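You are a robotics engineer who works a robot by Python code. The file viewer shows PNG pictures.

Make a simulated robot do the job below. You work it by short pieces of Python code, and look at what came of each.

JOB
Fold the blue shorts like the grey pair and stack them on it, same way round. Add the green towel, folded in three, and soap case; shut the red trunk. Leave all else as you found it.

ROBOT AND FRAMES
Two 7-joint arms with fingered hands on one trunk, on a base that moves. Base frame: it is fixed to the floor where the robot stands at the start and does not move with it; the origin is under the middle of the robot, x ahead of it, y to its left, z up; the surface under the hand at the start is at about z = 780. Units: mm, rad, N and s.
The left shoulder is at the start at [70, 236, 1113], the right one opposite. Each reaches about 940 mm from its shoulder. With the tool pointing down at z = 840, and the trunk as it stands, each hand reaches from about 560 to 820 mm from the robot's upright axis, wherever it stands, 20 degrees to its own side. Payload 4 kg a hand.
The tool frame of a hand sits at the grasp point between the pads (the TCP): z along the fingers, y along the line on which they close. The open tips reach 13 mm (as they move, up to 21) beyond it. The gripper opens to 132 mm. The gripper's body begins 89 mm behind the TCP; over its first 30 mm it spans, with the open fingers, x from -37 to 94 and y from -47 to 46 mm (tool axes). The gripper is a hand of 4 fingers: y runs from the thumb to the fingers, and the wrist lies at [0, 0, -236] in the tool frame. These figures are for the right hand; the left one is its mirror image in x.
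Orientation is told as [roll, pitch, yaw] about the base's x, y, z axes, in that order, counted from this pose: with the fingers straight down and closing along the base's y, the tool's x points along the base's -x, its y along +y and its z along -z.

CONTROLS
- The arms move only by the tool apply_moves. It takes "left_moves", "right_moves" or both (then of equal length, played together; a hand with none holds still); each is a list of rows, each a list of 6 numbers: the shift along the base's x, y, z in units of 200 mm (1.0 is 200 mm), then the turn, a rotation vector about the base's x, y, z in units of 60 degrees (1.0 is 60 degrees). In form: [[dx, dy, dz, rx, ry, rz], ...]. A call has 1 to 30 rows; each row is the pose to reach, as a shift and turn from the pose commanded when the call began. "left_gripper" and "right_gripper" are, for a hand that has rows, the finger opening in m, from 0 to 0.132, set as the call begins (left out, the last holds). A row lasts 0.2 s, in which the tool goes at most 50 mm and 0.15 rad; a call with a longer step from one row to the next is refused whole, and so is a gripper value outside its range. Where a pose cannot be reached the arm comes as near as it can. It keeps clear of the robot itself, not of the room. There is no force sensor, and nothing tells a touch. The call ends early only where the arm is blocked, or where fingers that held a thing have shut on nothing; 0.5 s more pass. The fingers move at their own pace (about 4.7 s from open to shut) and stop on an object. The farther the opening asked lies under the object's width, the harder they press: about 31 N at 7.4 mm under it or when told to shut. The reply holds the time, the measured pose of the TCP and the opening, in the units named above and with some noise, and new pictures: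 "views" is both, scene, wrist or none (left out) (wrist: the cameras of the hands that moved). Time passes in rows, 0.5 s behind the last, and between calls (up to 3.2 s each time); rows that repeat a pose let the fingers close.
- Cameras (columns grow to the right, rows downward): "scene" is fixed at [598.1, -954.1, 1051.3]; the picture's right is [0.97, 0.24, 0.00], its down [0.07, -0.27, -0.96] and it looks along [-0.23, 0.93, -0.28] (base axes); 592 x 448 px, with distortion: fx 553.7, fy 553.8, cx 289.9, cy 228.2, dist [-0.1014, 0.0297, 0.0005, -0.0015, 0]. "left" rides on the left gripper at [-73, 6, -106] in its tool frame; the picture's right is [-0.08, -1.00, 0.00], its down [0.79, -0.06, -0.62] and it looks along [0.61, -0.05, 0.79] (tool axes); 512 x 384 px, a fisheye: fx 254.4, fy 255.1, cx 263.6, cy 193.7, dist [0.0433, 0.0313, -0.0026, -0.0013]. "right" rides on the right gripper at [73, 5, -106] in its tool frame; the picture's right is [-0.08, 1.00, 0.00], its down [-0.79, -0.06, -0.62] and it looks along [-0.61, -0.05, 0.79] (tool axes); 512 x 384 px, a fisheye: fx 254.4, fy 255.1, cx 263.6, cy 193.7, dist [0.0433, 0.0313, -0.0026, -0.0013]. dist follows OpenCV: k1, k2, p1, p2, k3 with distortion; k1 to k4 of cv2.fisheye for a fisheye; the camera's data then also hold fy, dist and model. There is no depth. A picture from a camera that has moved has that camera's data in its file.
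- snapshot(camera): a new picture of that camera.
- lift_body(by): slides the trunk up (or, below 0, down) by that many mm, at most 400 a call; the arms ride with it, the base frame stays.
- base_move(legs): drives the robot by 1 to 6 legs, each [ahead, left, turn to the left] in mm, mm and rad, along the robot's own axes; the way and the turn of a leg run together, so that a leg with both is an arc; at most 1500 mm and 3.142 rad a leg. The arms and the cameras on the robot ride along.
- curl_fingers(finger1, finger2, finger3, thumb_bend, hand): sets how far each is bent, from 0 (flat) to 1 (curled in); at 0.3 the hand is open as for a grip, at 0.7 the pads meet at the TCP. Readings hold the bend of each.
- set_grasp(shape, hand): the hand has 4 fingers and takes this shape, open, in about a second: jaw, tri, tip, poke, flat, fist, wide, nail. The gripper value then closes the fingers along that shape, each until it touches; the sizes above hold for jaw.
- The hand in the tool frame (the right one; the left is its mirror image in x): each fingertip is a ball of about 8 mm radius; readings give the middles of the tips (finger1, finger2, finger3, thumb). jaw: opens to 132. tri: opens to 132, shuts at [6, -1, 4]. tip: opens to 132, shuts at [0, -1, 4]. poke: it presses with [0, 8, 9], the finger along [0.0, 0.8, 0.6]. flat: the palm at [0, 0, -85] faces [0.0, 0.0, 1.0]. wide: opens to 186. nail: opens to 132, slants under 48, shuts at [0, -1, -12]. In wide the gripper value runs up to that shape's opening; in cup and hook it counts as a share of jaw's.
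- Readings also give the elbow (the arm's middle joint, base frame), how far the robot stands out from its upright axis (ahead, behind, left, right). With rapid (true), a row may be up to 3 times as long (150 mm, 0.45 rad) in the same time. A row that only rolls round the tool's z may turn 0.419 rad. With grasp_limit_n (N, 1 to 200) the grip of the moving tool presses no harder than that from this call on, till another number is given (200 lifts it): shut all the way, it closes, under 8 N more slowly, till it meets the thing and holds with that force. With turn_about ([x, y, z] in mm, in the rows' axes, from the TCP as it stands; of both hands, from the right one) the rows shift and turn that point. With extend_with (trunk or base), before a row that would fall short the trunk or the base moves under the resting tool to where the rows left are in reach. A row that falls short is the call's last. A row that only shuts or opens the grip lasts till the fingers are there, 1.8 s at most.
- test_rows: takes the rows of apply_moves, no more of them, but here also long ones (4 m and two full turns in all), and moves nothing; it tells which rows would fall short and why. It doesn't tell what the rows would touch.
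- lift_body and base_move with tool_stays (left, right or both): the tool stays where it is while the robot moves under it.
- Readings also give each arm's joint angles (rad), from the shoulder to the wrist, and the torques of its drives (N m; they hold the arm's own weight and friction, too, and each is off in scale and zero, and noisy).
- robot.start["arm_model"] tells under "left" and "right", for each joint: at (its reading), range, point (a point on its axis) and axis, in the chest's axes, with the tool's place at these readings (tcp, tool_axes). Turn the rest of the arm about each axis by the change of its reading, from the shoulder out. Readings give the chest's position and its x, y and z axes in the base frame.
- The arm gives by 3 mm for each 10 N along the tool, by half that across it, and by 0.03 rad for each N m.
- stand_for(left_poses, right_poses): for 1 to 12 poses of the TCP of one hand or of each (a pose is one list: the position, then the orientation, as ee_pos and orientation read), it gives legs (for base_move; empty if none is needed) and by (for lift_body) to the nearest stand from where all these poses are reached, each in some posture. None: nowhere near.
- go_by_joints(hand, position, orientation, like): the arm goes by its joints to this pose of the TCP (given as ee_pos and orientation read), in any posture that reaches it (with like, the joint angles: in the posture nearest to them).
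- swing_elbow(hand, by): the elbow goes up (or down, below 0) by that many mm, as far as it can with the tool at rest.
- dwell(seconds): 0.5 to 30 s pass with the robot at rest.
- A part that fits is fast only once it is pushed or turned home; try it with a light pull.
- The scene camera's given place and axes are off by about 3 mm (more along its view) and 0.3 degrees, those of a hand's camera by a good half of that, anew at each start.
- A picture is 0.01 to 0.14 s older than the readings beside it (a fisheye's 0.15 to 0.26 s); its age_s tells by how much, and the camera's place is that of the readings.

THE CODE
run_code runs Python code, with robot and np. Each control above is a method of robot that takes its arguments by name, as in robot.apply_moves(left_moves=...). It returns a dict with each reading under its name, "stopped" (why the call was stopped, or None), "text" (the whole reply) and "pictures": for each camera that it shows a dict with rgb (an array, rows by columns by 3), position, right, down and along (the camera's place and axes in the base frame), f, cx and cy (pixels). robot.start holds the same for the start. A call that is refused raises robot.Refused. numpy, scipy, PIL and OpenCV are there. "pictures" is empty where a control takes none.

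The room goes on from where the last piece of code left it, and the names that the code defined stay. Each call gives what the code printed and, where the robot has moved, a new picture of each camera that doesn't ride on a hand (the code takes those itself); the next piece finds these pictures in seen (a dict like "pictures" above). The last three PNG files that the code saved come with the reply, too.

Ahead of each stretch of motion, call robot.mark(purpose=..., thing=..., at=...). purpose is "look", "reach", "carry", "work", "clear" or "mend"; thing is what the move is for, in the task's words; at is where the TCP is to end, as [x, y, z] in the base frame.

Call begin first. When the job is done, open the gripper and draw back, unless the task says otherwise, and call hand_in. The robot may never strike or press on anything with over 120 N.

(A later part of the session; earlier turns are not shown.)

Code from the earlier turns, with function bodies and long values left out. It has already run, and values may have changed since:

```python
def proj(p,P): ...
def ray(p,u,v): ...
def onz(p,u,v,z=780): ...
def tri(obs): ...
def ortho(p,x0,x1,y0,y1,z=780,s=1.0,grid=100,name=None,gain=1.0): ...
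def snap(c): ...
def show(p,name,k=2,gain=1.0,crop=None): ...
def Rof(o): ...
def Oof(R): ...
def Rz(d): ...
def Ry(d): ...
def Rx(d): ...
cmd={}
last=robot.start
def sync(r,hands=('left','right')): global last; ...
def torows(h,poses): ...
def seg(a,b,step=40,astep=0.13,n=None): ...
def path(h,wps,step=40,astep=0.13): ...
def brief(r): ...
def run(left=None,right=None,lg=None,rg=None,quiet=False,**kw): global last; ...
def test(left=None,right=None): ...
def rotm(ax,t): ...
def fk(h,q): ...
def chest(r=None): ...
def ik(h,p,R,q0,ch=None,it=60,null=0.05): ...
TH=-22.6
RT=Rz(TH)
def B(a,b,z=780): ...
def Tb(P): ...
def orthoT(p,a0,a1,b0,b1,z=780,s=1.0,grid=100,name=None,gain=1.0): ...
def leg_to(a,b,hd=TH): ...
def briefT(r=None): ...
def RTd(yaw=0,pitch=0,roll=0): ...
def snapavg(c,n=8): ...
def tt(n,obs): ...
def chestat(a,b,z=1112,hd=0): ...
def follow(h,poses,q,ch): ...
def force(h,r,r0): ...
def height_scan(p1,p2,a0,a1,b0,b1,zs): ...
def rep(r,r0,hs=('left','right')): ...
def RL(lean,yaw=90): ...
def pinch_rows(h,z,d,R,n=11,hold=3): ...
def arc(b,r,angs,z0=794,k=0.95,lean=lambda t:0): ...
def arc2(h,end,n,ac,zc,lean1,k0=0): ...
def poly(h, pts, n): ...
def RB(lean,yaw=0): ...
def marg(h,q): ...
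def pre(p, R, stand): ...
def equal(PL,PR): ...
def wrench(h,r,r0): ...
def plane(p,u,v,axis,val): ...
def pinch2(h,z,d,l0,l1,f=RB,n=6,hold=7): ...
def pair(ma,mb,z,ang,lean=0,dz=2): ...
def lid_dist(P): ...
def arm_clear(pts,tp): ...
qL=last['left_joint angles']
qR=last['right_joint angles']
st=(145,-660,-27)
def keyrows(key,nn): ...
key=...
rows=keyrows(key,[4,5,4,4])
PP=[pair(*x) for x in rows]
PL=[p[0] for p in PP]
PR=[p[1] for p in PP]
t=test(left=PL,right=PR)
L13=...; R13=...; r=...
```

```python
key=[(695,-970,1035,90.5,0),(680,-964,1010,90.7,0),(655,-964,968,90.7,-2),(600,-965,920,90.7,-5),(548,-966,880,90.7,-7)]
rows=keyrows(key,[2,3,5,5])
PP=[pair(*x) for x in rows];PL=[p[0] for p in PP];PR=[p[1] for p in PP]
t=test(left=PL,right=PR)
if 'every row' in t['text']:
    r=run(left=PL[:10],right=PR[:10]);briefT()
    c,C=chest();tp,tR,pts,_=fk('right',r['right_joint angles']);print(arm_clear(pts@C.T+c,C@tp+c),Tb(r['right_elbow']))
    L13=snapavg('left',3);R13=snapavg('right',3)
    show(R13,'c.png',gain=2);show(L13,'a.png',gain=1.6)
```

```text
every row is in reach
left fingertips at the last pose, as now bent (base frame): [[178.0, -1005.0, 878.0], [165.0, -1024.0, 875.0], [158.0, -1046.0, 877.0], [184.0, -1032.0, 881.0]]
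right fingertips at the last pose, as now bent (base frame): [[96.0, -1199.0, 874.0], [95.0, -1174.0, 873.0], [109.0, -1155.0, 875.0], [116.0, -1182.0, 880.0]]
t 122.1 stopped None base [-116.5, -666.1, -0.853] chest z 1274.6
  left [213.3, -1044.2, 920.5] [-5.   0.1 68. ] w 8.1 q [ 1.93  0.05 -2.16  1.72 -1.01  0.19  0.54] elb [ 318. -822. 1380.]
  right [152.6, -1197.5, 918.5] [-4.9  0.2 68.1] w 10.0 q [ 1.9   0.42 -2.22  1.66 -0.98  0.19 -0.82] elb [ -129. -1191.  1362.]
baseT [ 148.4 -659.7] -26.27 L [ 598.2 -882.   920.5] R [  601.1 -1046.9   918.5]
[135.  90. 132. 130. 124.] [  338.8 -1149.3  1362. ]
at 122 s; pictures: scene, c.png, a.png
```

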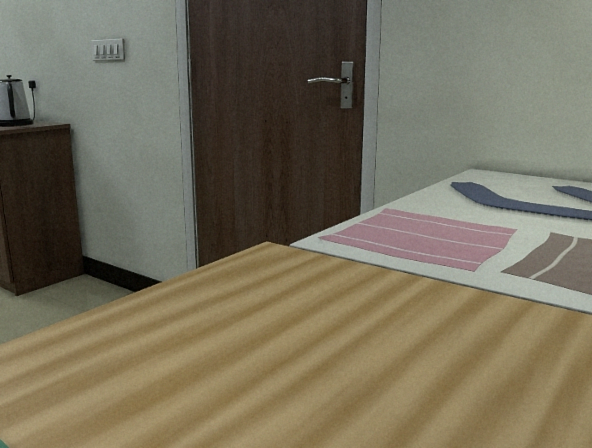

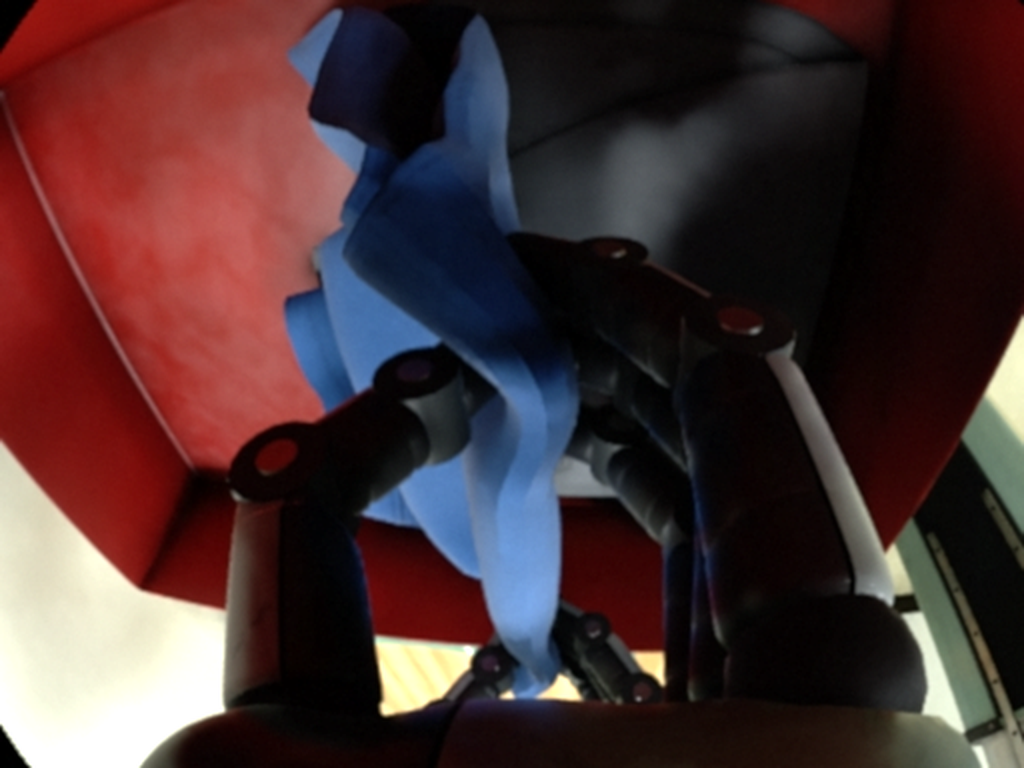

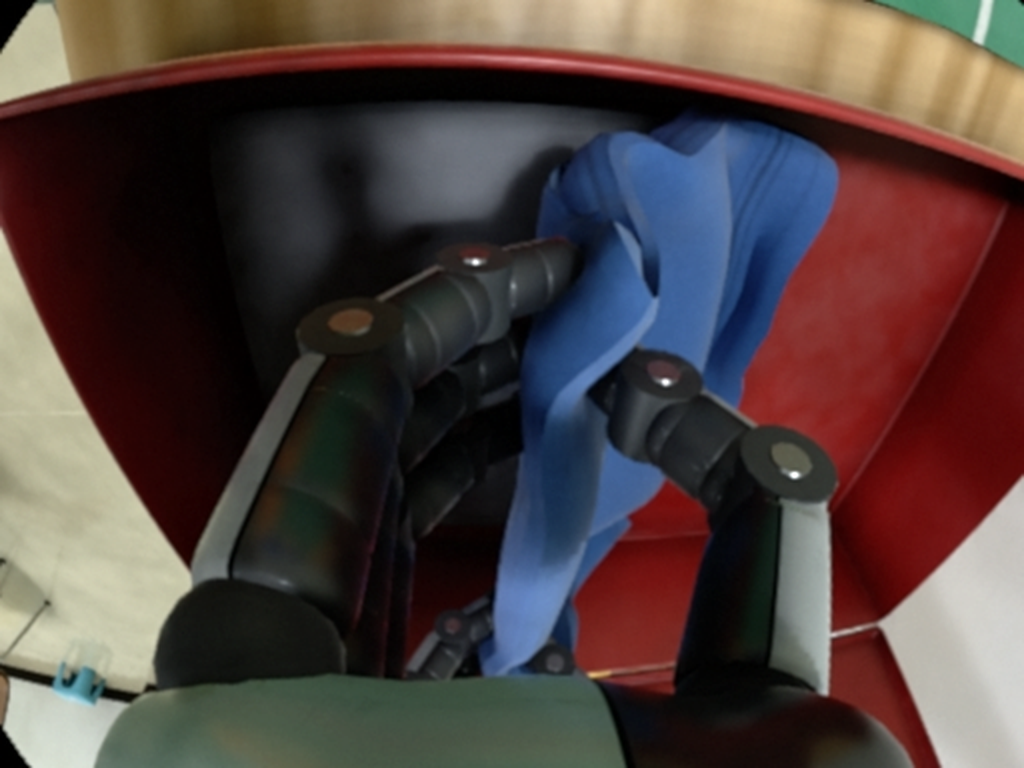

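```python
r=run(left=PL[10:],right=PR[10:]);briefT()
c,C=chest();tp,tR,pts,_=fk('right',r['right_joint angles']);print(arm_clear(pts@C.T+c,C@tp+c),Tb(r['right_elbow']))
L13=snapavg('left',3);R13=snapavg('right',3)
show(L13,'c.png',gain=1.8)
orthoT(L13,400,850,-1200,-780,z=800,s=0.5,grid=50,name='a.png',gain=1.8)
orthoT(R13,400,850,-1200,-780,z=800,s=0.5,grid=50,name='b.png',gain=2)
```

```text
t 123.8 stopped None base [-116.5, -666.1, -0.853] chest z 1274.6
  left [164.9, -1025.2, 880.0] [-7.2  0.  67.9] w 8.1 q [ 1.85 -0.04 -2.15  1.79 -1.02  0.05  0.69] elb [ 298. -846. 1353.]
  right [103.9, -1178.2, 878.8] [-7.2  0.1 68.1] w 10.0 q [ 1.82  0.56 -2.2   1.84 -0.95 -0.02 -0.81] elb [ -174. -1211.  1332.]
baseT [ 148.4 -659.7] -26.27 L [ 546.2 -883.1  880. ] R [  548.7 -1047.8   878.8]
[140.  65. 130. 128. 123.] [  304.7 -1184.9  1332. ]
at 124 s; pictures: scene, c.png, a.png, b.png
```

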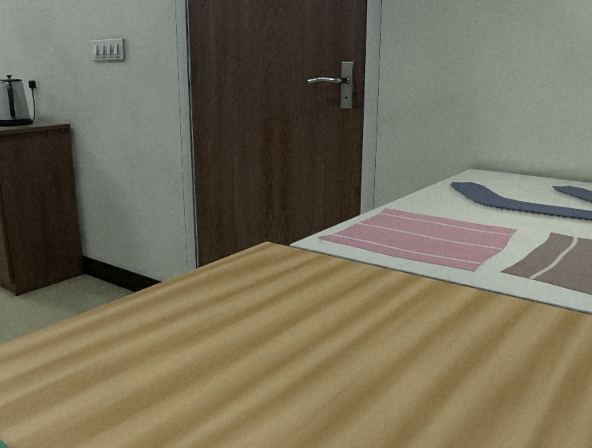

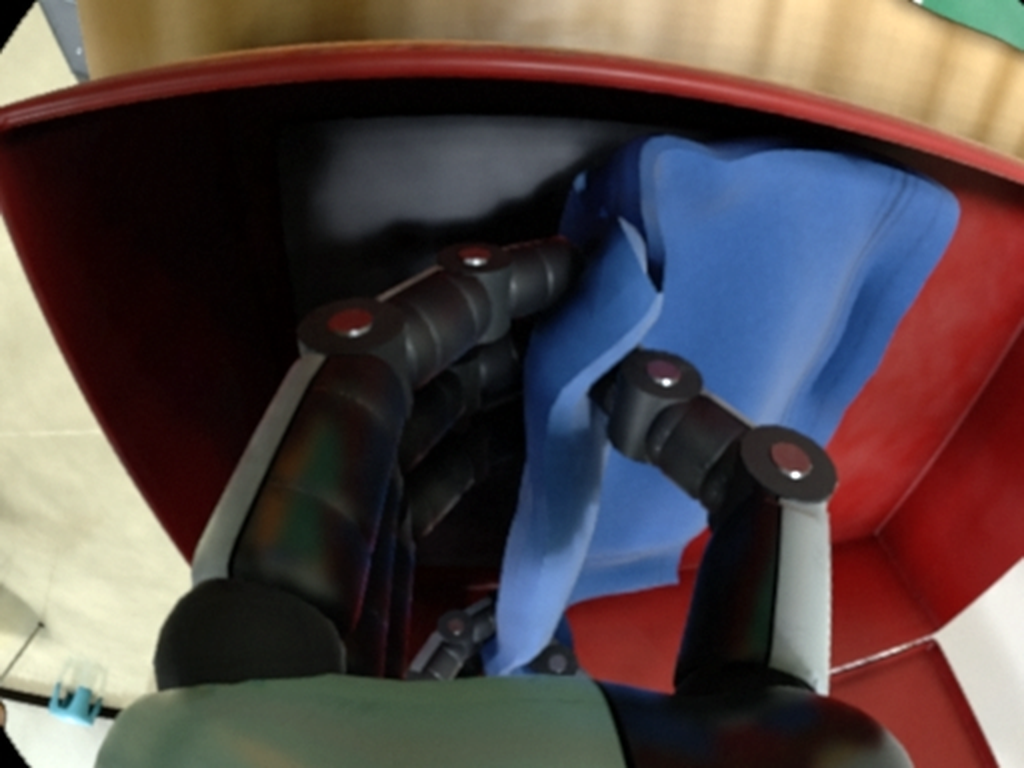

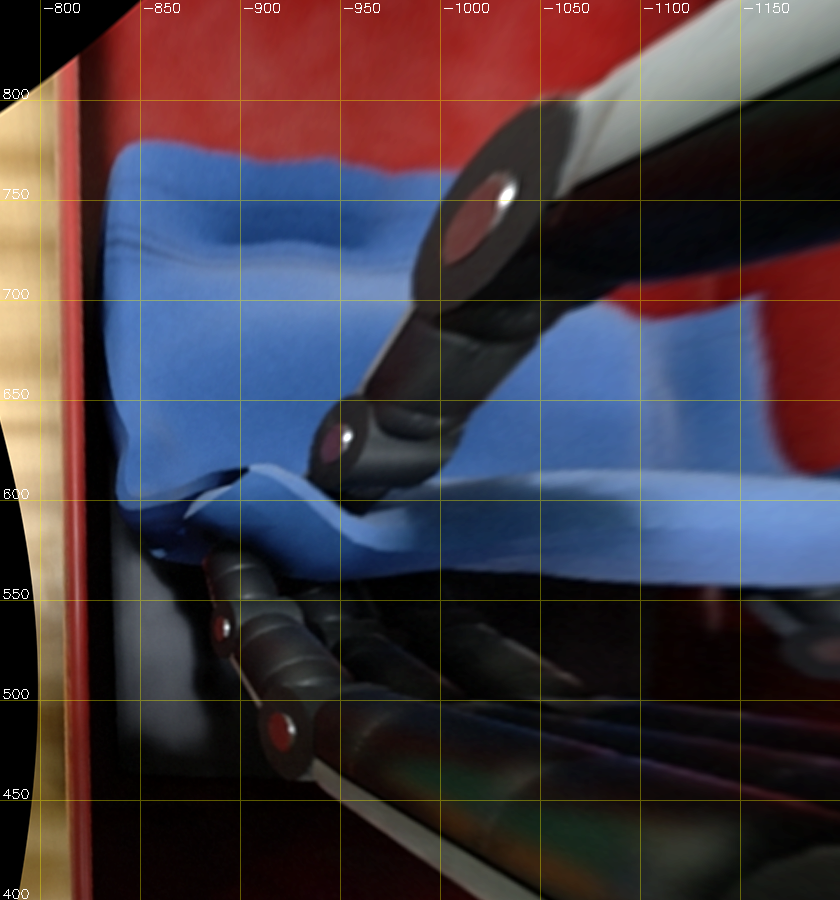

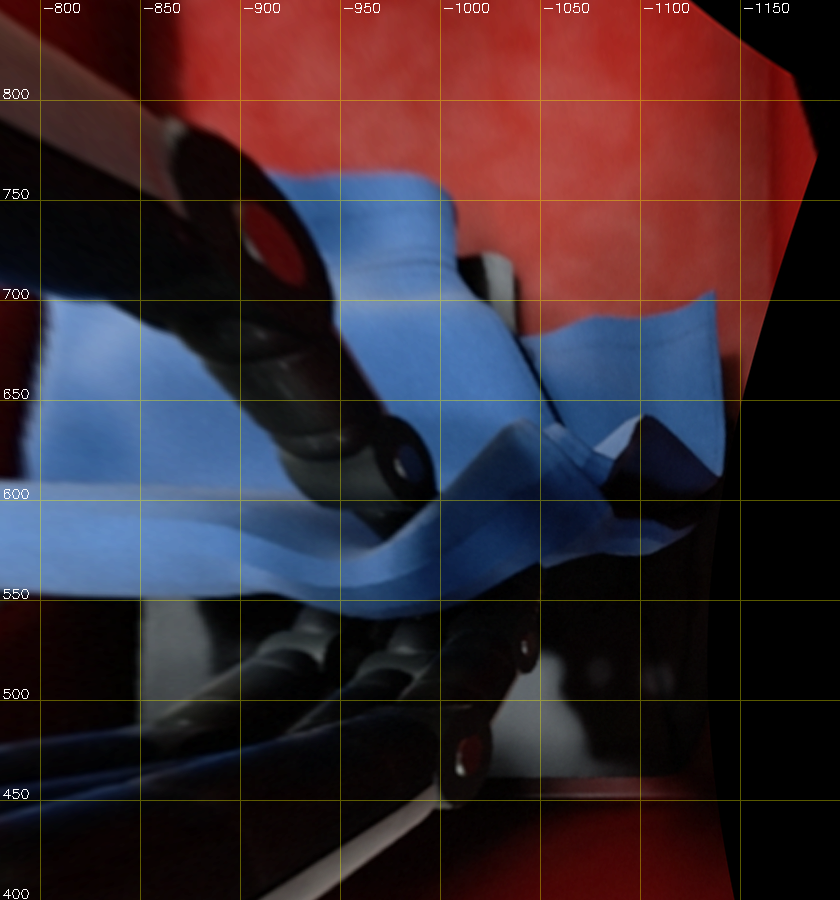

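```python
for ma,z,ln in [(530,868,-5),(515,858,-3),(515,858,0),(515,858,4),(510,900,0),(540,1000,0)]:
    pl,pr=pair(ma,-966,z,90.7,ln)
    q2,e2,ea2,pts2=ik('right',*pr,last['right_joint angles'],it=30,null=0.0)
    print(ma,z,ln,round(e2),Tb(pts2[3]),Tb(pts2[4]),arm_clear(pts2,pr[0]))
# rim near wall position from present pictures
show(R13,'a.png',gain=2.5)
orthoT(L13,380,700,-1200,-780,z=897,s=0.5,grid=50,name='b.png',gain=2.5)
orthoT(R13,380,700,-1220,-780,z=897,s=0.5,grid=50,name='c.png',gain=2.5)
```

```text
530 868 -5 0 [  305.4 -1187.5  1324.4] [  504.2 -1049.6  1179.7] [138.  63. 125. 124. 120.]
515 858 -3 0 [  305.4 -1188.3  1319.6] [  500.  -1049.2  1170.5] [135.  63. 125. 124. 119.]
515 858 0 0 [  315.9 -1180.6  1320.2] [  513.1 -1045.5  1170.8] [126.  63. 125. 124. 120.]
515 858 4 0 [  329.9 -1169.5  1320. ] [  530.6 -1040.5  1169.9] [114.  62. 125. 124. 120.]
510 900 0 0 [  302.1 -1185.   1346.6] [  505.2 -1042.8  1212.5] [152.  72. 127. 125. 120.]
540 1000 0 0 [  296.2 -1168.7  1402.6] [  523.9 -1031.3  1309. ] [193. 124. 130. 128. 123.]
at 124 s; pictures: a.png, b.png, c.png
```

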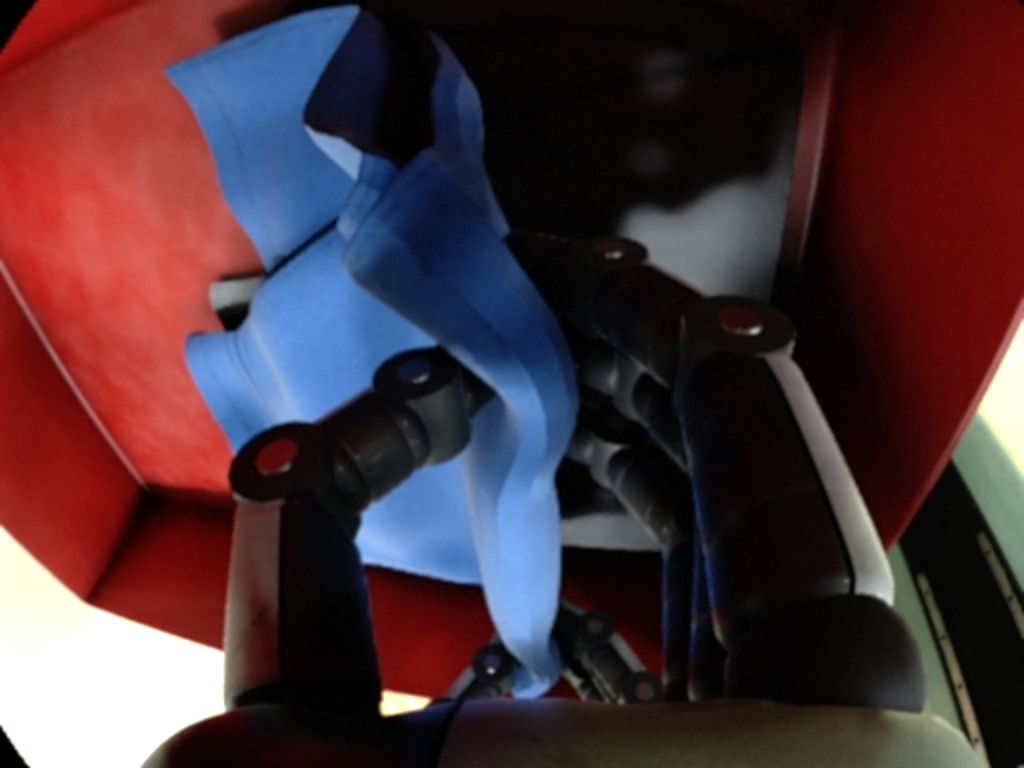

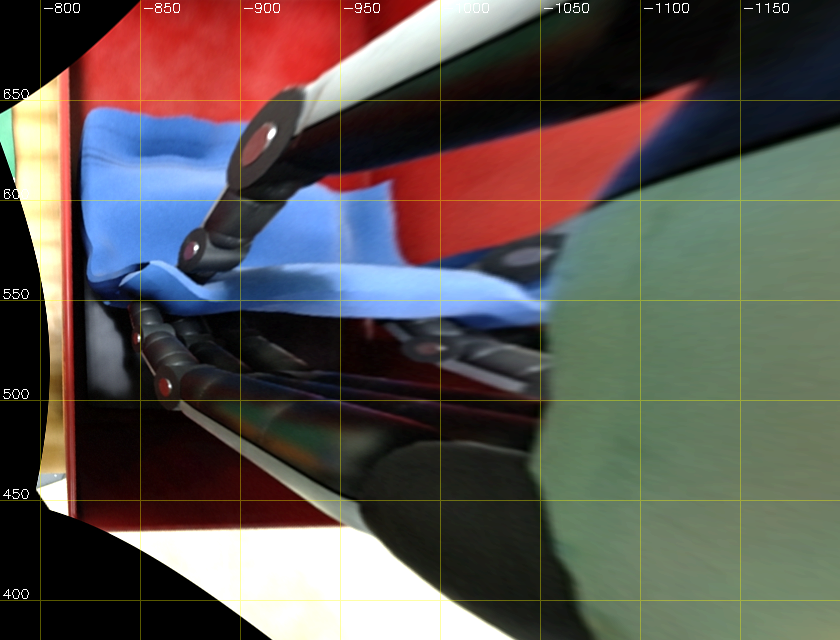

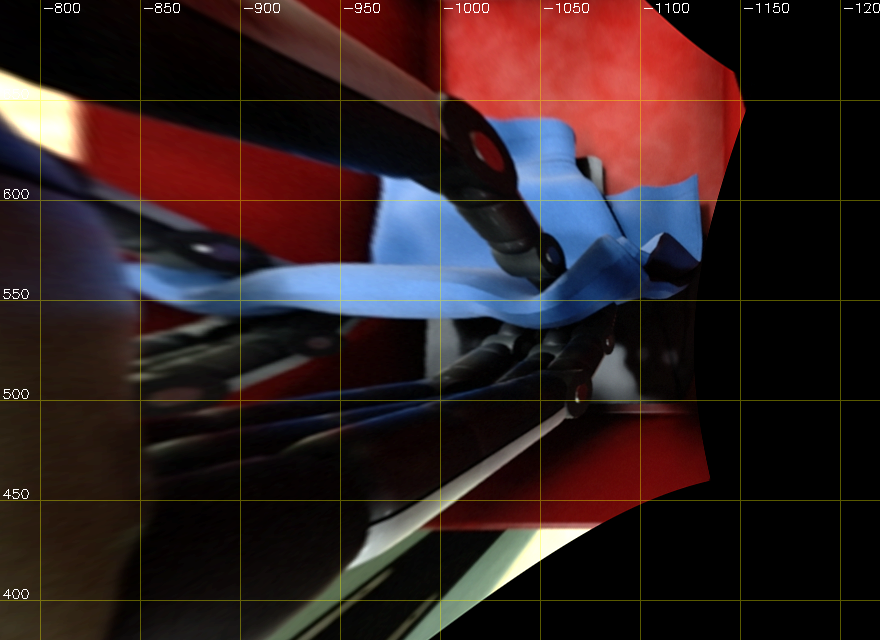

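```python
rows=keyrows([(548,-966,880,90.7,-7),(513,-968,866,90.7,-2)],[5])
PP=[pair(*x) for x in rows];PL=[p[0] for p in PP];PR=[p[1] for p in PP]
r=run(left=PL,right=PR);briefT()
c,C=chest();tp,tR,pts,_=fk('right',r['right_joint angles']);print(arm_clear(pts@C.T+c,C@tp+c),Tb(r['right_elbow']))
L13=snapavg('left',3);R13=snapavg('right',3)
show(R13,'c.png',gain=2.2)
orthoT(L13,400,850,-1200,-780,z=803,s=0.5,grid=50,name='a.png',gain=1.8)
orthoT(R13,400,850,-1200,-780,z=800,s=0.5,grid=50,name='b.png',gain=2)
```

```text
t 126.0 stopped None base [-116.5, -666.1, -0.853] chest z 1274.6
  left [132.7, -1012.9, 865.9] [-1.9  0.1 68. ] w 8.1 q [ 1.8  -0.04 -2.13  1.79 -0.99  0.07  0.7 ] elb [ 300. -849. 1336.]
  right [71.6, -1166.5, 864.3] [-2.1  0.2 68.1] w 10.0 q [ 1.8   0.57 -2.22  1.87 -1.    0.01 -0.8 ] elb [ -176. -1212.  1327.]
baseT [ 148.4 -659.7] -26.27 L [ 511.8 -884.1  865.9] R [  514.4 -1049.4   864.3]
[138.  66. 128. 126. 122.] [  303.2 -1186.4  1327.1]
at 126 s; pictures: scene, c.png, a.png, b.png
```

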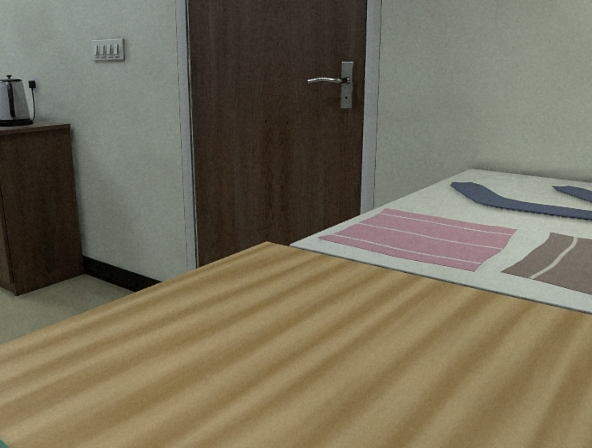

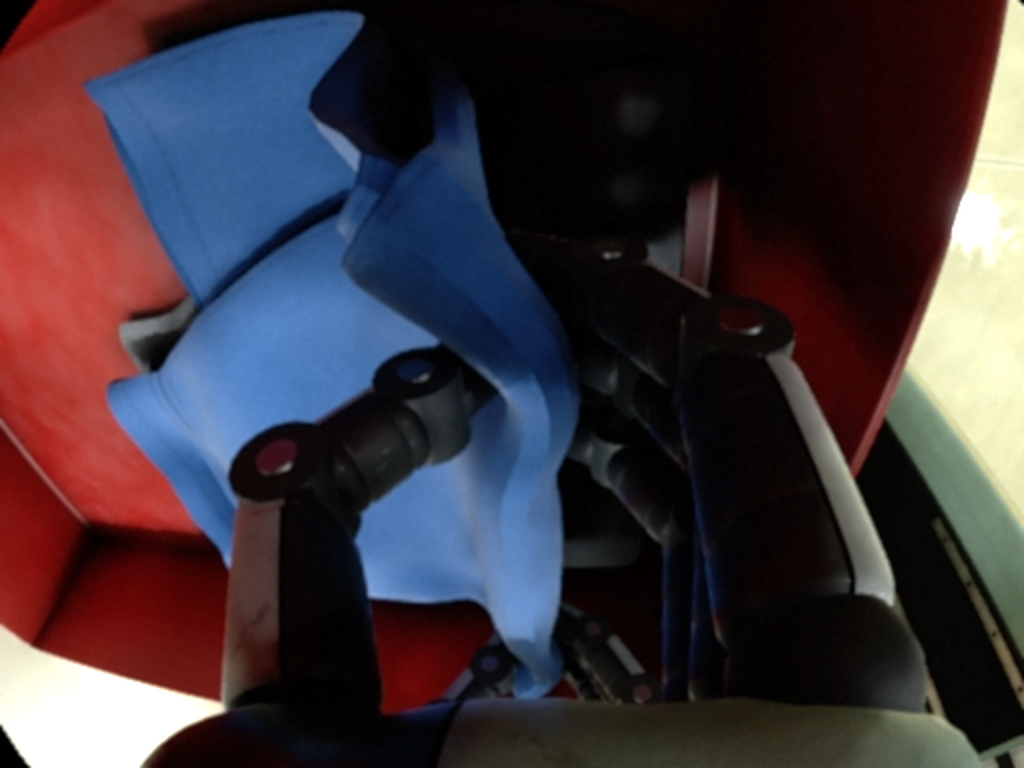

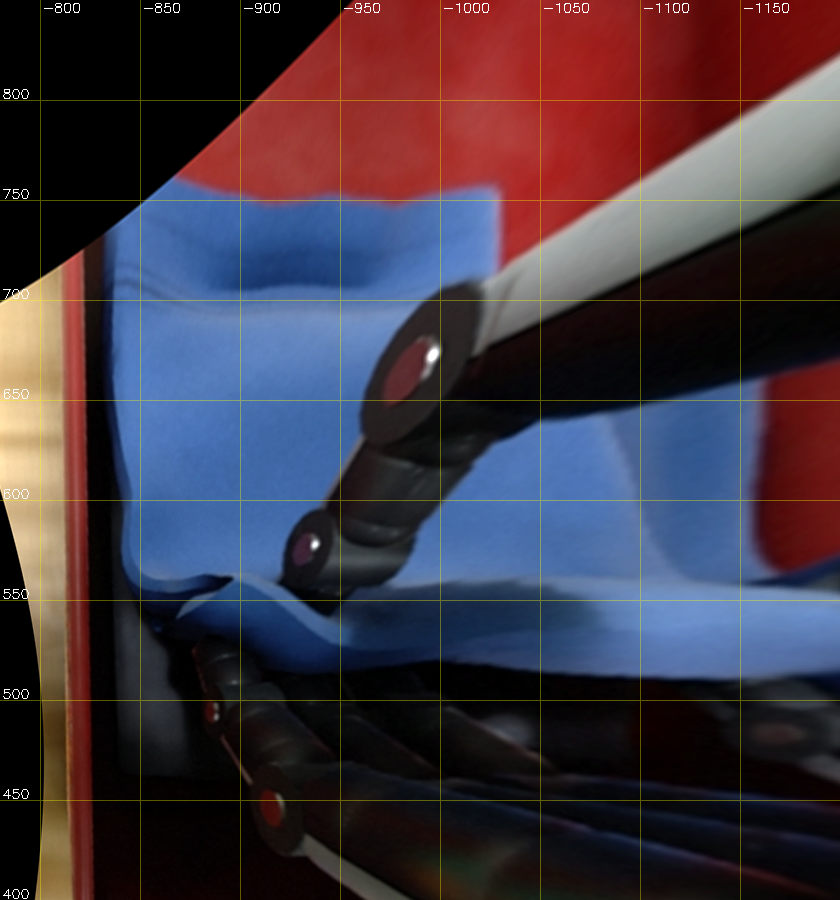

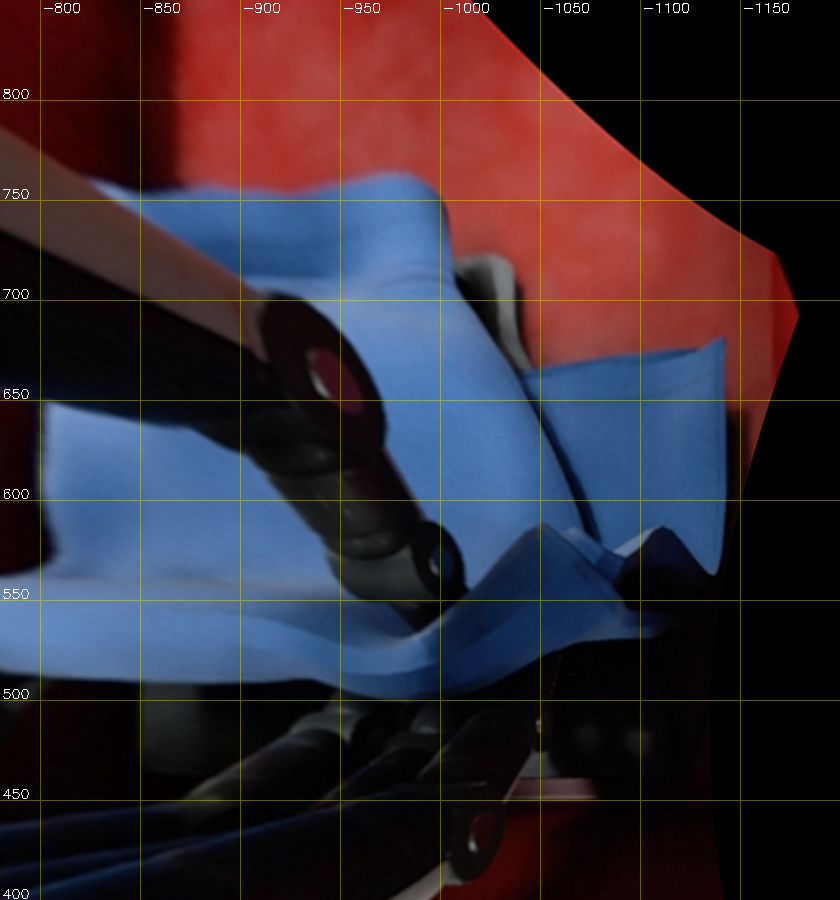

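```python
rows=keyrows([(513,-968,866,90.7,-2),(513,-968,868,90.7,-2),(512,-968,900,90.7,-2),(530,-950,990,90.7,0)],[4,3,4])
PP=[pair(*x) for x in rows];PL=[p[0] for p in PP];PR=[p[1] for p in PP]
t=test(left=PL,right=PR)
if 'every row' in t['text']:
    robot.mark(purpose='clear',thing='blue shorts',at=list(PL[-1][0]))
    r=run(left=PL,right=PR,lg=40,rg=40);briefT()
    L14=snapavg('left',3);R14=snapavg('right',3)
    show(L14,'c.png',gain=1.8)
    orthoT(L14,400,850,-1200,-780,z=803,s=0.5,grid=50,name='a.png',gain=1.8)
    orthoT(R14,400,850,-1200,-780,z=803,s=0.5,grid=50,name='b.png',gain=2)
```

```text
every row is in reach
left fingertips at the last pose, as now bent (base frame): [[168.0, -983.0, 987.0], [153.0, -1002.0, 985.0], [148.0, -1025.0, 987.0], [173.0, -1010.0, 989.0]]
right fingertips at the last pose, as now bent (base frame): [[85.0, -1177.0, 985.0], [84.0, -1152.0, 984.0], [98.0, -1133.0, 985.0], [105.0, -1161.0, 988.0]]
t 129.6 stopped None base [-116.5, -666.0, -0.853] chest z 1275.0
  left [156.0, -1002.7, 990.0] [ 0.   0.3 68.1] w 40.5 q [ 2.04  0.12 -2.    1.93 -1.07  0.3   0.69] elb [ 324. -795. 1420.]
  right [94.1, -1156.7, 988.2] [-0.1  0.1 68. ] w 40.2 q [ 2.02  0.54 -2.1   1.9  -1.18  0.27 -0.73] elb [ -176. -1193.  1398.]
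baseT [ 148.4 -659.6] -26.27 L [ 529.4 -865.8  990. ] R [  531.4 -1031.7   988.2]
at 130 s; pictures: scene, c.png, a.png, b.png
```

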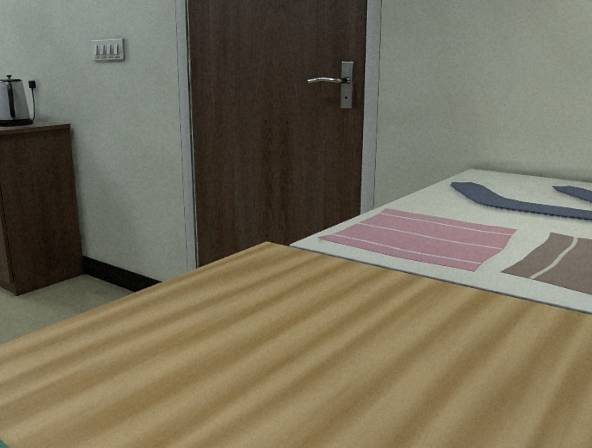

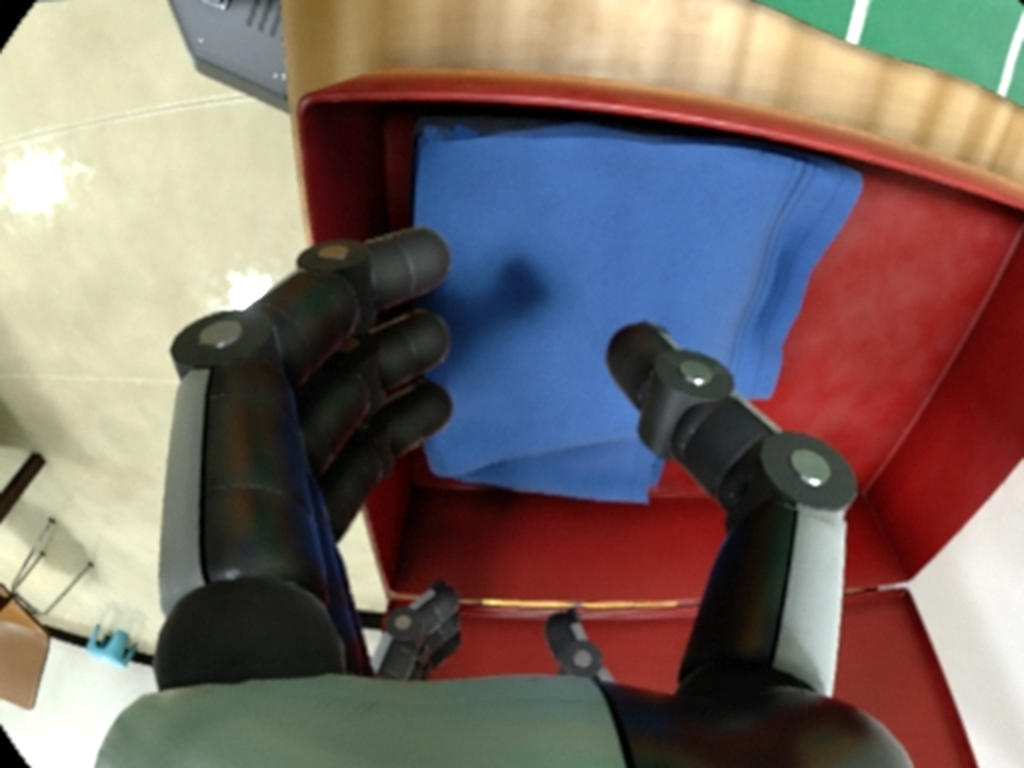

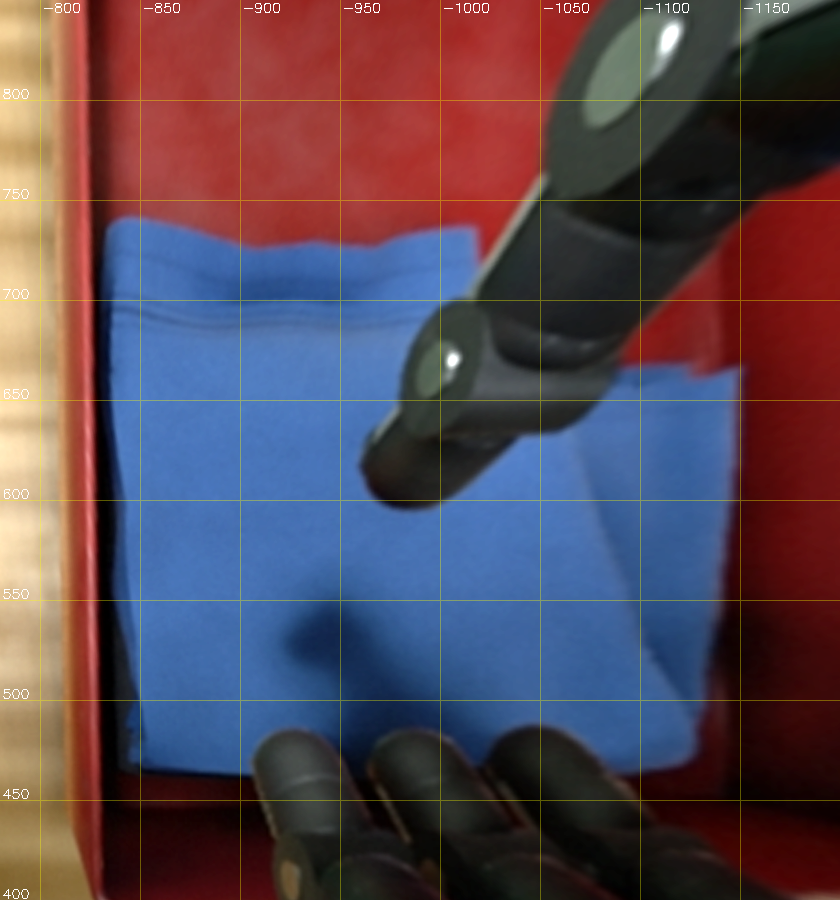

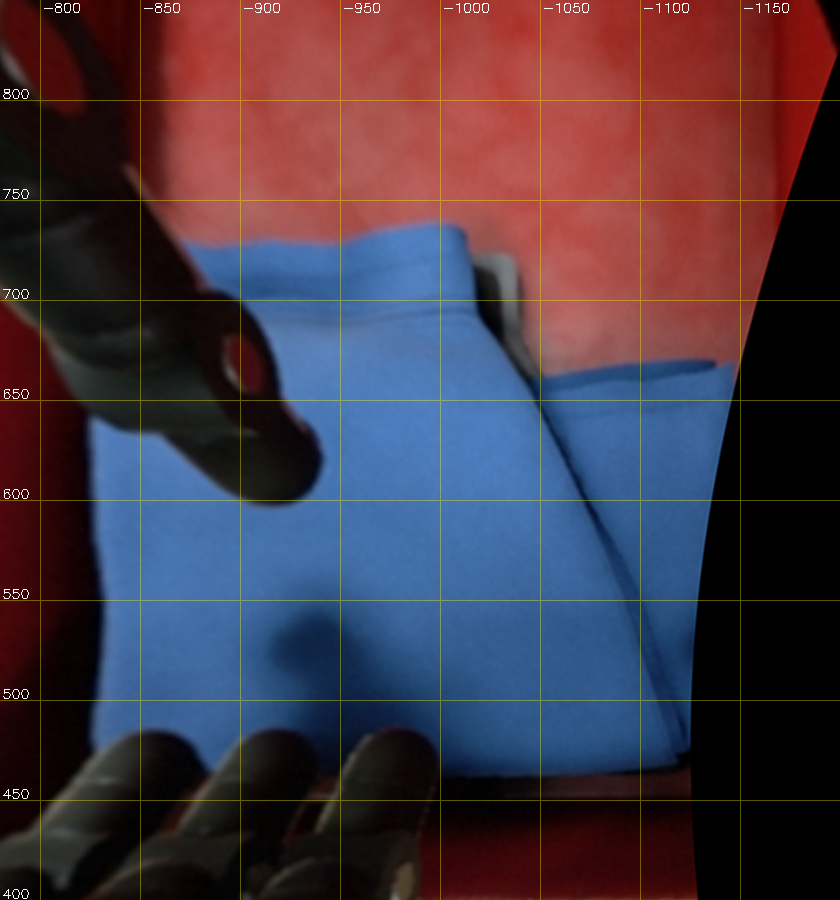

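```python
qL=last['left_joint angles'];qR=last['right_joint angles']
for st in [(245,-628,0),(265,-628,0)]:
    ch=chestat(st[0],st[1],1274,st[2]);print(st)
    for a,z,ln in [(880,795,0),(880,860,0),(690,810,-20),(545,795,0),(545,860,0),(735,810,15)]:
        q,e,ea,pts=ik('left',B(a,-545,z),RL(ln),qL,ch,it=100);q2,e2,ea2,pts2=ik('right',B(a,-711,z),RL(ln),qR,ch,it=100)
        print('  ',a,z,'L',round(e),marg('left',q),'R',round(e2),marg('right',q2),np.round(q2,2),Tb(pts2[3]))
```

```text
(245, -628, 0)
   880 795 L 0 0.28 R 0 0.27 [ 1.41  0.06 -1.93  0.8  -1.19  0.13 -0.78] [ 657.1 -856.3 1207.7]
   880 860 L 0 0.26 R 0 0.26 [ 1.57  0.11 -2.    0.98 -1.21  0.23 -0.66] [ 663.3 -874.7 1262. ]
   690 810 L 0 0.28 R 0 0.28 [ 1.43  0.39 -2.    2.02 -1.19 -0.66  0.03] [ 642.5 -968.7 1217.6]
   545 795 L 0 0.28 R 0 0.28 [ 1.42  0.34 -2.06  2.18 -1.19 -0.42  0.22] [ 645.5 -954.9 1211.6]
   545 860 L 0 0.19 R 0 0.19 [ 1.64  0.32 -2.06  2.32 -1.17 -0.26  0.37] [ 653.7 -945.9 1285.3]
   735 810 L 0 0.27 R 0 0.27 [ 1.52  0.22 -2.04  1.35 -1.2   0.3  -0.44] [ 658.9 -912.  1244.3]
(265, -628, 0)
   880 795 L 0 0.29 R 0 0.28 [ 1.42  0.13 -1.92  0.96 -1.18  0.09 -0.7 ] [ 677.7 -879.8 1212.8]
   880 860 L 0 0.27 R 0 0.27 [ 1.58  0.17 -1.99  1.12 -1.2   0.19 -0.58] [ 682.3 -893.3 1267.7]
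   690 810 L 0 0.26 R 0 0.26 [ 1.45  0.36 -2.04  2.07 -1.2  -0.68  0.11] [ 665.5 -960.9 1221.2]
   545 795 L 0 0.27 R 0 0.27 [ 1.42  0.32 -2.08  2.23 -1.19 -0.45  0.29] [ 667.1 -946.6 1208.6]
   545 860 L 0 0.14 R 0 0.14 [ 1.64  0.29 -2.07  2.37 -1.17 -0.29  0.44] [ 676.2 -934.9 1284.1]
   735 810 L 0 0.28 R 0 0.28 [ 1.52  0.25 -2.03  1.44 -1.19  0.26 -0.38] [ 677.2 -923.6 1244.8]
at 130 s; pictures: none, as the robot has not moved
```

```python
st=(245,-628,0)
robot.mark(purpose='reach',thing='green towel',at=list(B(875,-545,850)))
r=robot.base_move(legs=[leg_to(st[0],st[1],TH+st[2])]);sync(r);briefT()
L15=snapavg('left',3);R15=snapavg('right',3)
orthoT(L15,380,980,-850,-400,z=782,s=0.7,grid=50,name='c.png',gain=1.4)
PL=seg(cmd['left'],(B(875,-547,850),RL(0)),n=8);PR=seg(cmd['right'],(B(875,-705,850),RL(0)),n=8)
PR=poly('right',[((830,-712,950),RL(0,97)),((875,-705,850),RL(0))],[4,4]);PL=poly('left',[((800,-556,950),RL(0,97)),((875,-547,850),RL(0))],[4,4])
print([round(np.linalg.norm(a[0]-b[0])) for a,b in zip(PL,PR)])
t=test(left=PL,right=PR)
if 'every row' in t['text']:
    r=run(left=PL,right=PR);briefT()
    L16=snapavg('left',3);R16=snapavg('right',3)
    orthoT(L16,650,1000,-820,-450,z=782,s=0.5,grid=50,name='a.png',gain=1.4)
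    orthoT(R16,650,1000,-820,-450,z=780,s=0.5,grid=50,name='b.png',gain=1.4)
```

```text
baseT [ 244.8 -628.6] 0.6 L [ 675.6 -642.   989.6] R [ 751.9 -789.4  988.3]
[163, 161, 159, 159, 158, 158, 158, 158]
every row is in reach
left fingertips at the last pose, as now bent (base frame): [[580.0, -810.0, 845.0], [572.0, -831.0, 845.0], [563.0, -852.0, 845.0], [625.0, -853.0, 846.0]]
right fingertips at the last pose, as now bent (base frame): [[502.0, -997.0, 845.0], [511.0, -976.0, 845.0], [520.0, -955.0, 845.0], [564.0, -998.0, 846.0]]
t 134.1 stopped None base [-15.6, -674.4, -0.384] chest z 1274.1
  left [596.9, -841.3, 850.4] [ 0.3  0.1 67.3] w 40.5 q [ 1.66  0.09 -2.21  1.09 -1.03  0.36 -0.5 ] elb [ 461. -612. 1287.]
  right [536.2, -987.3, 850.6] [ 0.2  0.  67.4] w 40.2 q [ 1.64  0.09 -2.16  1.08 -1.07  0.33 -0.52] elb [  278. -1058.  1281.]
baseT [ 244.8 -628.6] 0.6 L [ 874.4 -547.3  850.4] R [ 874.4 -705.4  850.6]
at 134 s; pictures: scene, c.png, a.png, b.png
```

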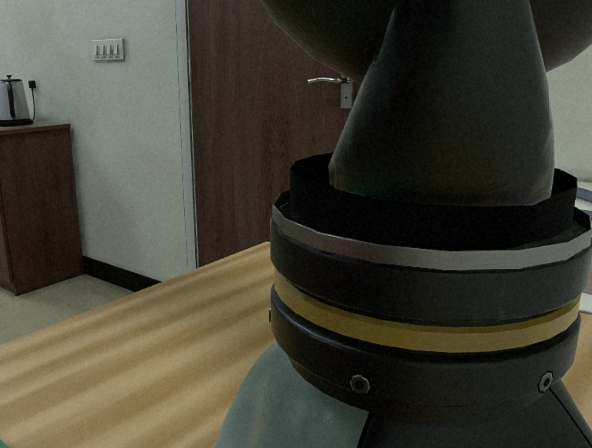

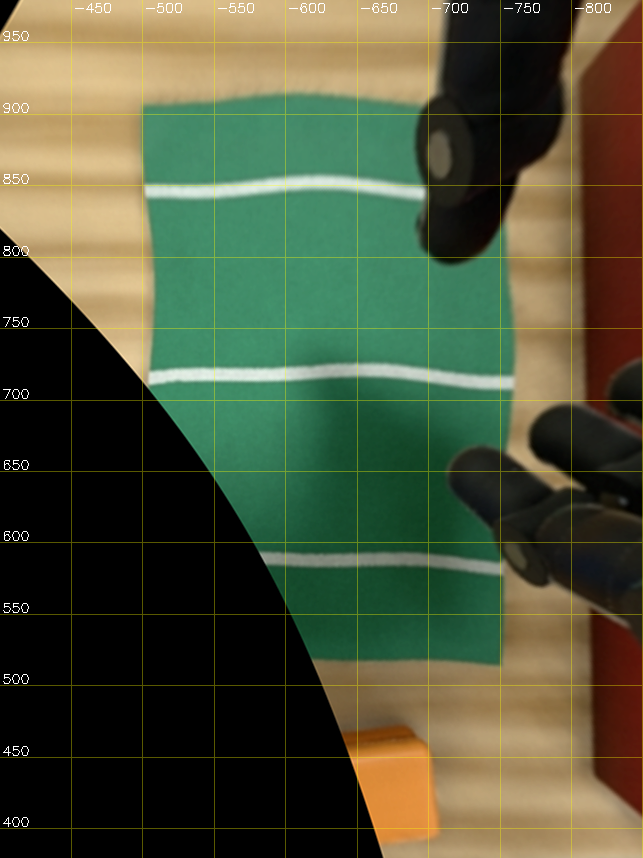

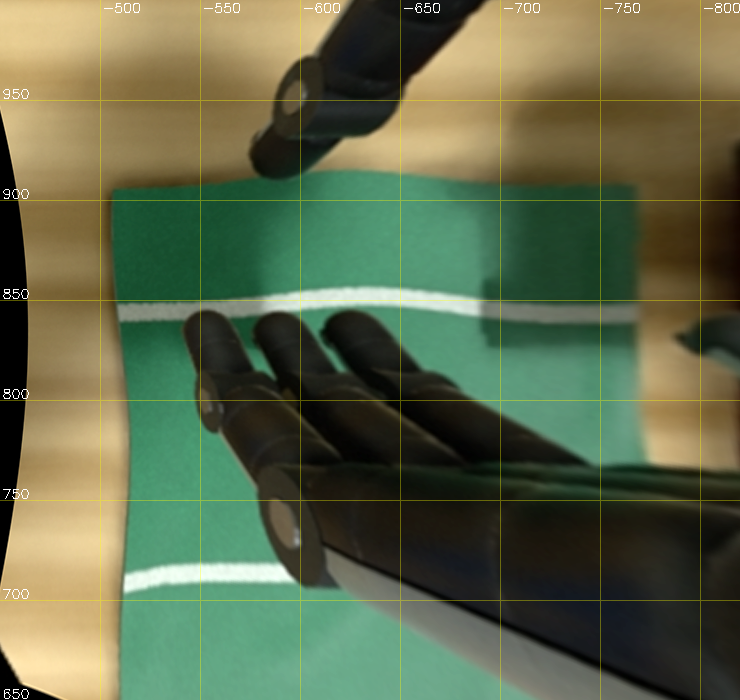

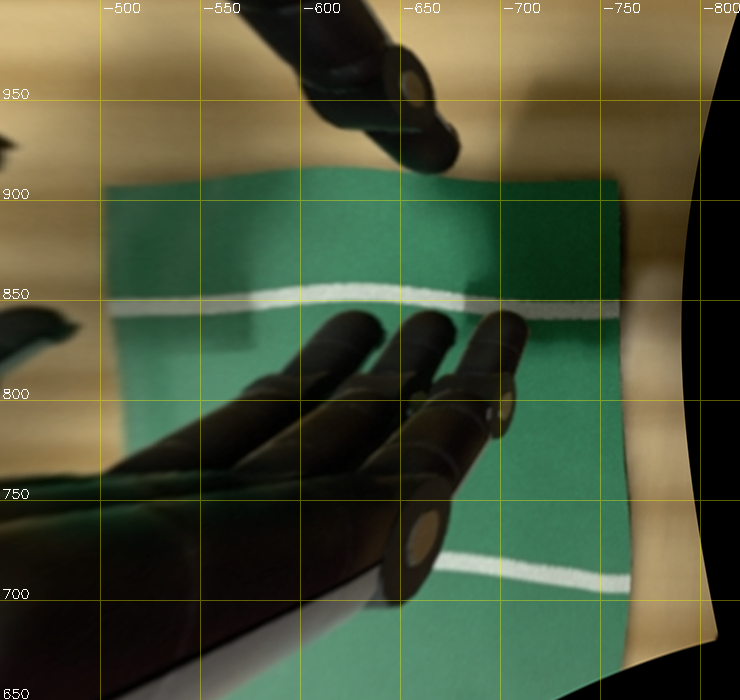

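```python
PL=path('left',[(B(879,-550,808),RL(1.5),15)]);PR=path('right',[(B(881,-700,808),RL(1.5),15)])
PL2=[(B(879,-550,z),RL(1.5)) for z in (801,796,793)];PR2=[(B(881,-700,z),RL(1.5)) for z in (800,794,791)]
t=test(left=PL+PL2,right=PR+PR2)
if 'every row' in t['text']:
    r0=run(left=PL,right=PR,quiet=True)
    r=run(left=PL2,right=PR2);rep(r,r0)
    show(snapavg('left',3),'a.png',gain=1.4);show(snapavg('right',3),'b.png',gain=1.4)
```

```text
every row is in reach
left fingertips at the last pose, as now bent (base frame): [[583.0, -814.0, 789.0], [574.0, -835.0, 789.0], [565.0, -856.0, 789.0], [627.0, -857.0, 789.0]]
right fingertips at the last pose, as now bent (base frame): [[509.0, -995.0, 787.0], [518.0, -974.0, 787.0], [527.0, -952.0, 787.0], [572.0, -996.0, 786.0]]
t 136.9 stopped None base [-15.6, -674.4, -0.384] chest z 1273.4
  left [600.5, -846.0, 797.3] [ 1.8  0.  67.4] w 40.8 q [ 1.52  0.   -2.22  0.85 -1.03  0.39 -0.61] elb [ 448. -638. 1235.]
  right [544.9, -983.7, 793.5] [ 1.7  0.1 67.5] w 40.2 q [ 1.49 -0.02 -2.2   0.81 -1.06  0.38 -0.63] elb [  289. -1022.  1228.]
left [ 879.5 -550.3  797.3] cmd [ 879. -550.  793.] F [-3.1 -0.   9.3] w 40.8 tips [[-22.5, 27.3, 4.8], [-0.2, 27.3, 5.9], [22.5, 27.2, 4.8], [0.4, -30.2, 3.2]]
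right [ 881.1 -698.8  793.5] cmd [ 881. -700.  791.] F [-1.5 -0.3  7.9] w 40.2 tips [[24.0, 28.4, 4.6], [-0.6, 28.0, 4.8], [-22.5, 28.3, 4.8], [0.1, -30.4, 4.1]]
at 137 s; pictures: scene, a.png, b.png
```

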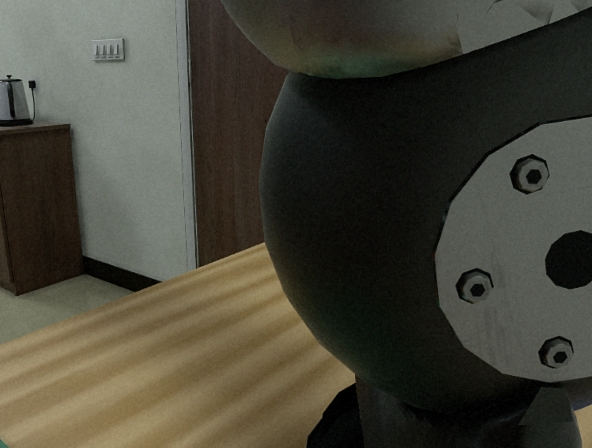

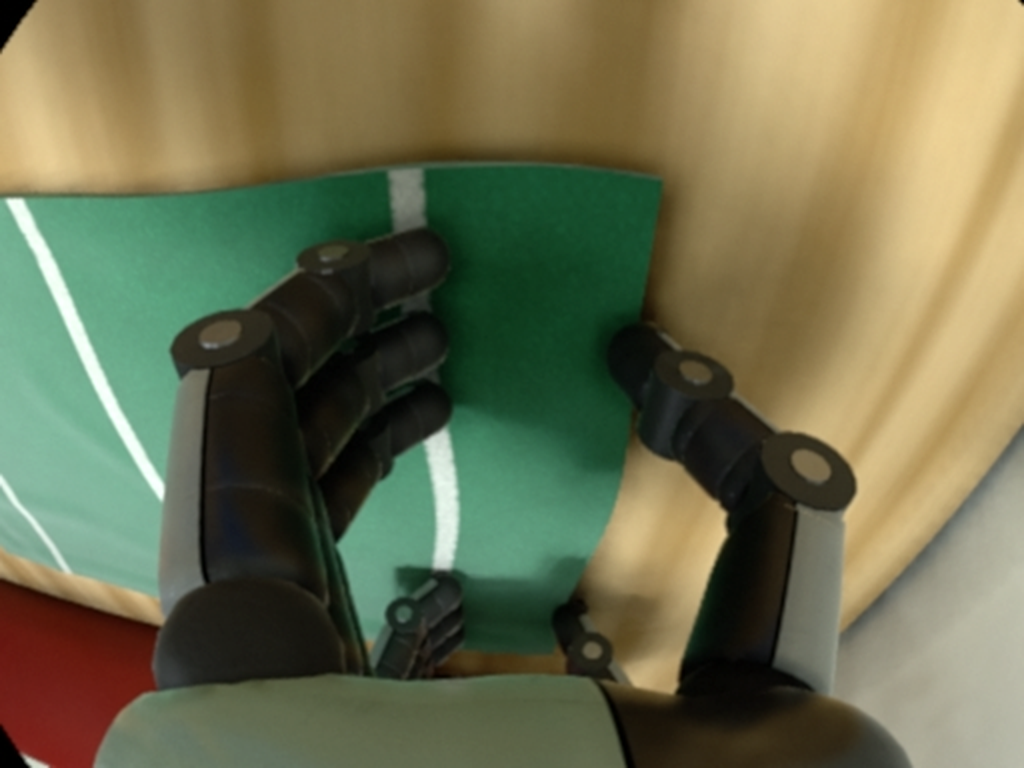

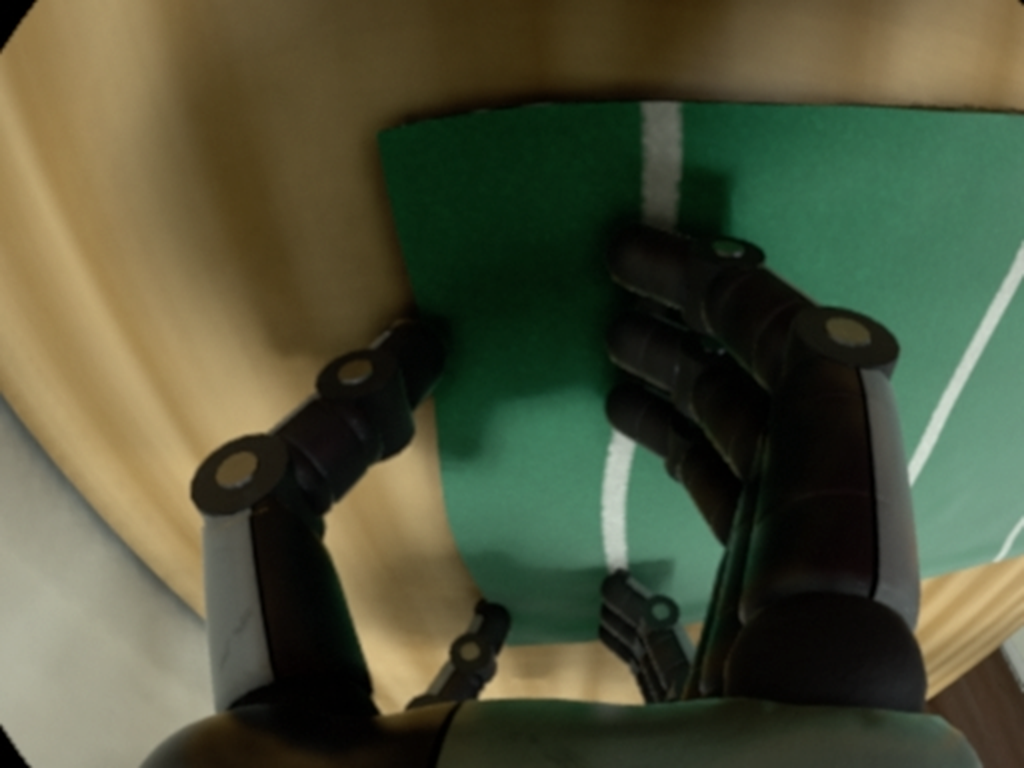

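```python
r=run(left=pinch2('left',793.5,(-20,0),1.5,1.5,RL,n=5,hold=6),right=pinch2('right',790.5,(-20,0),1.5,1.5,RL,n=5,hold=6),lg=0,rg=0,quiet=True);rep(r,r0)
L17=snapavg('left',3);show(L17,'a.png',gain=1.4);show(snapavg('right',3),'b.png',gain=1.4)
```

```text
left [ 858.9 -552.2  796.7] cmd [ 859.  -550.   793.5] F [-0.6 -2.2  7.8] w 3.5 tips [[-22.9, -9.5, -2.2], [-0.2, 9.8, 5.7], [23.2, 0.7, 2.9], [0.2, -8.6, 1.3]]
right [ 861.3 -697.5  793.6] cmd [ 861.  -700.   790.5] F [-0.1  1.8  6.7] w 0.0 tips [[23.4, -5.7, 0.0], [0.2, 9.9, 5.3], [-22.7, -1.3, 3.0], [-0.5, -10.2, 3.2]]
at 140 s; pictures: scene, a.png, b.png
```

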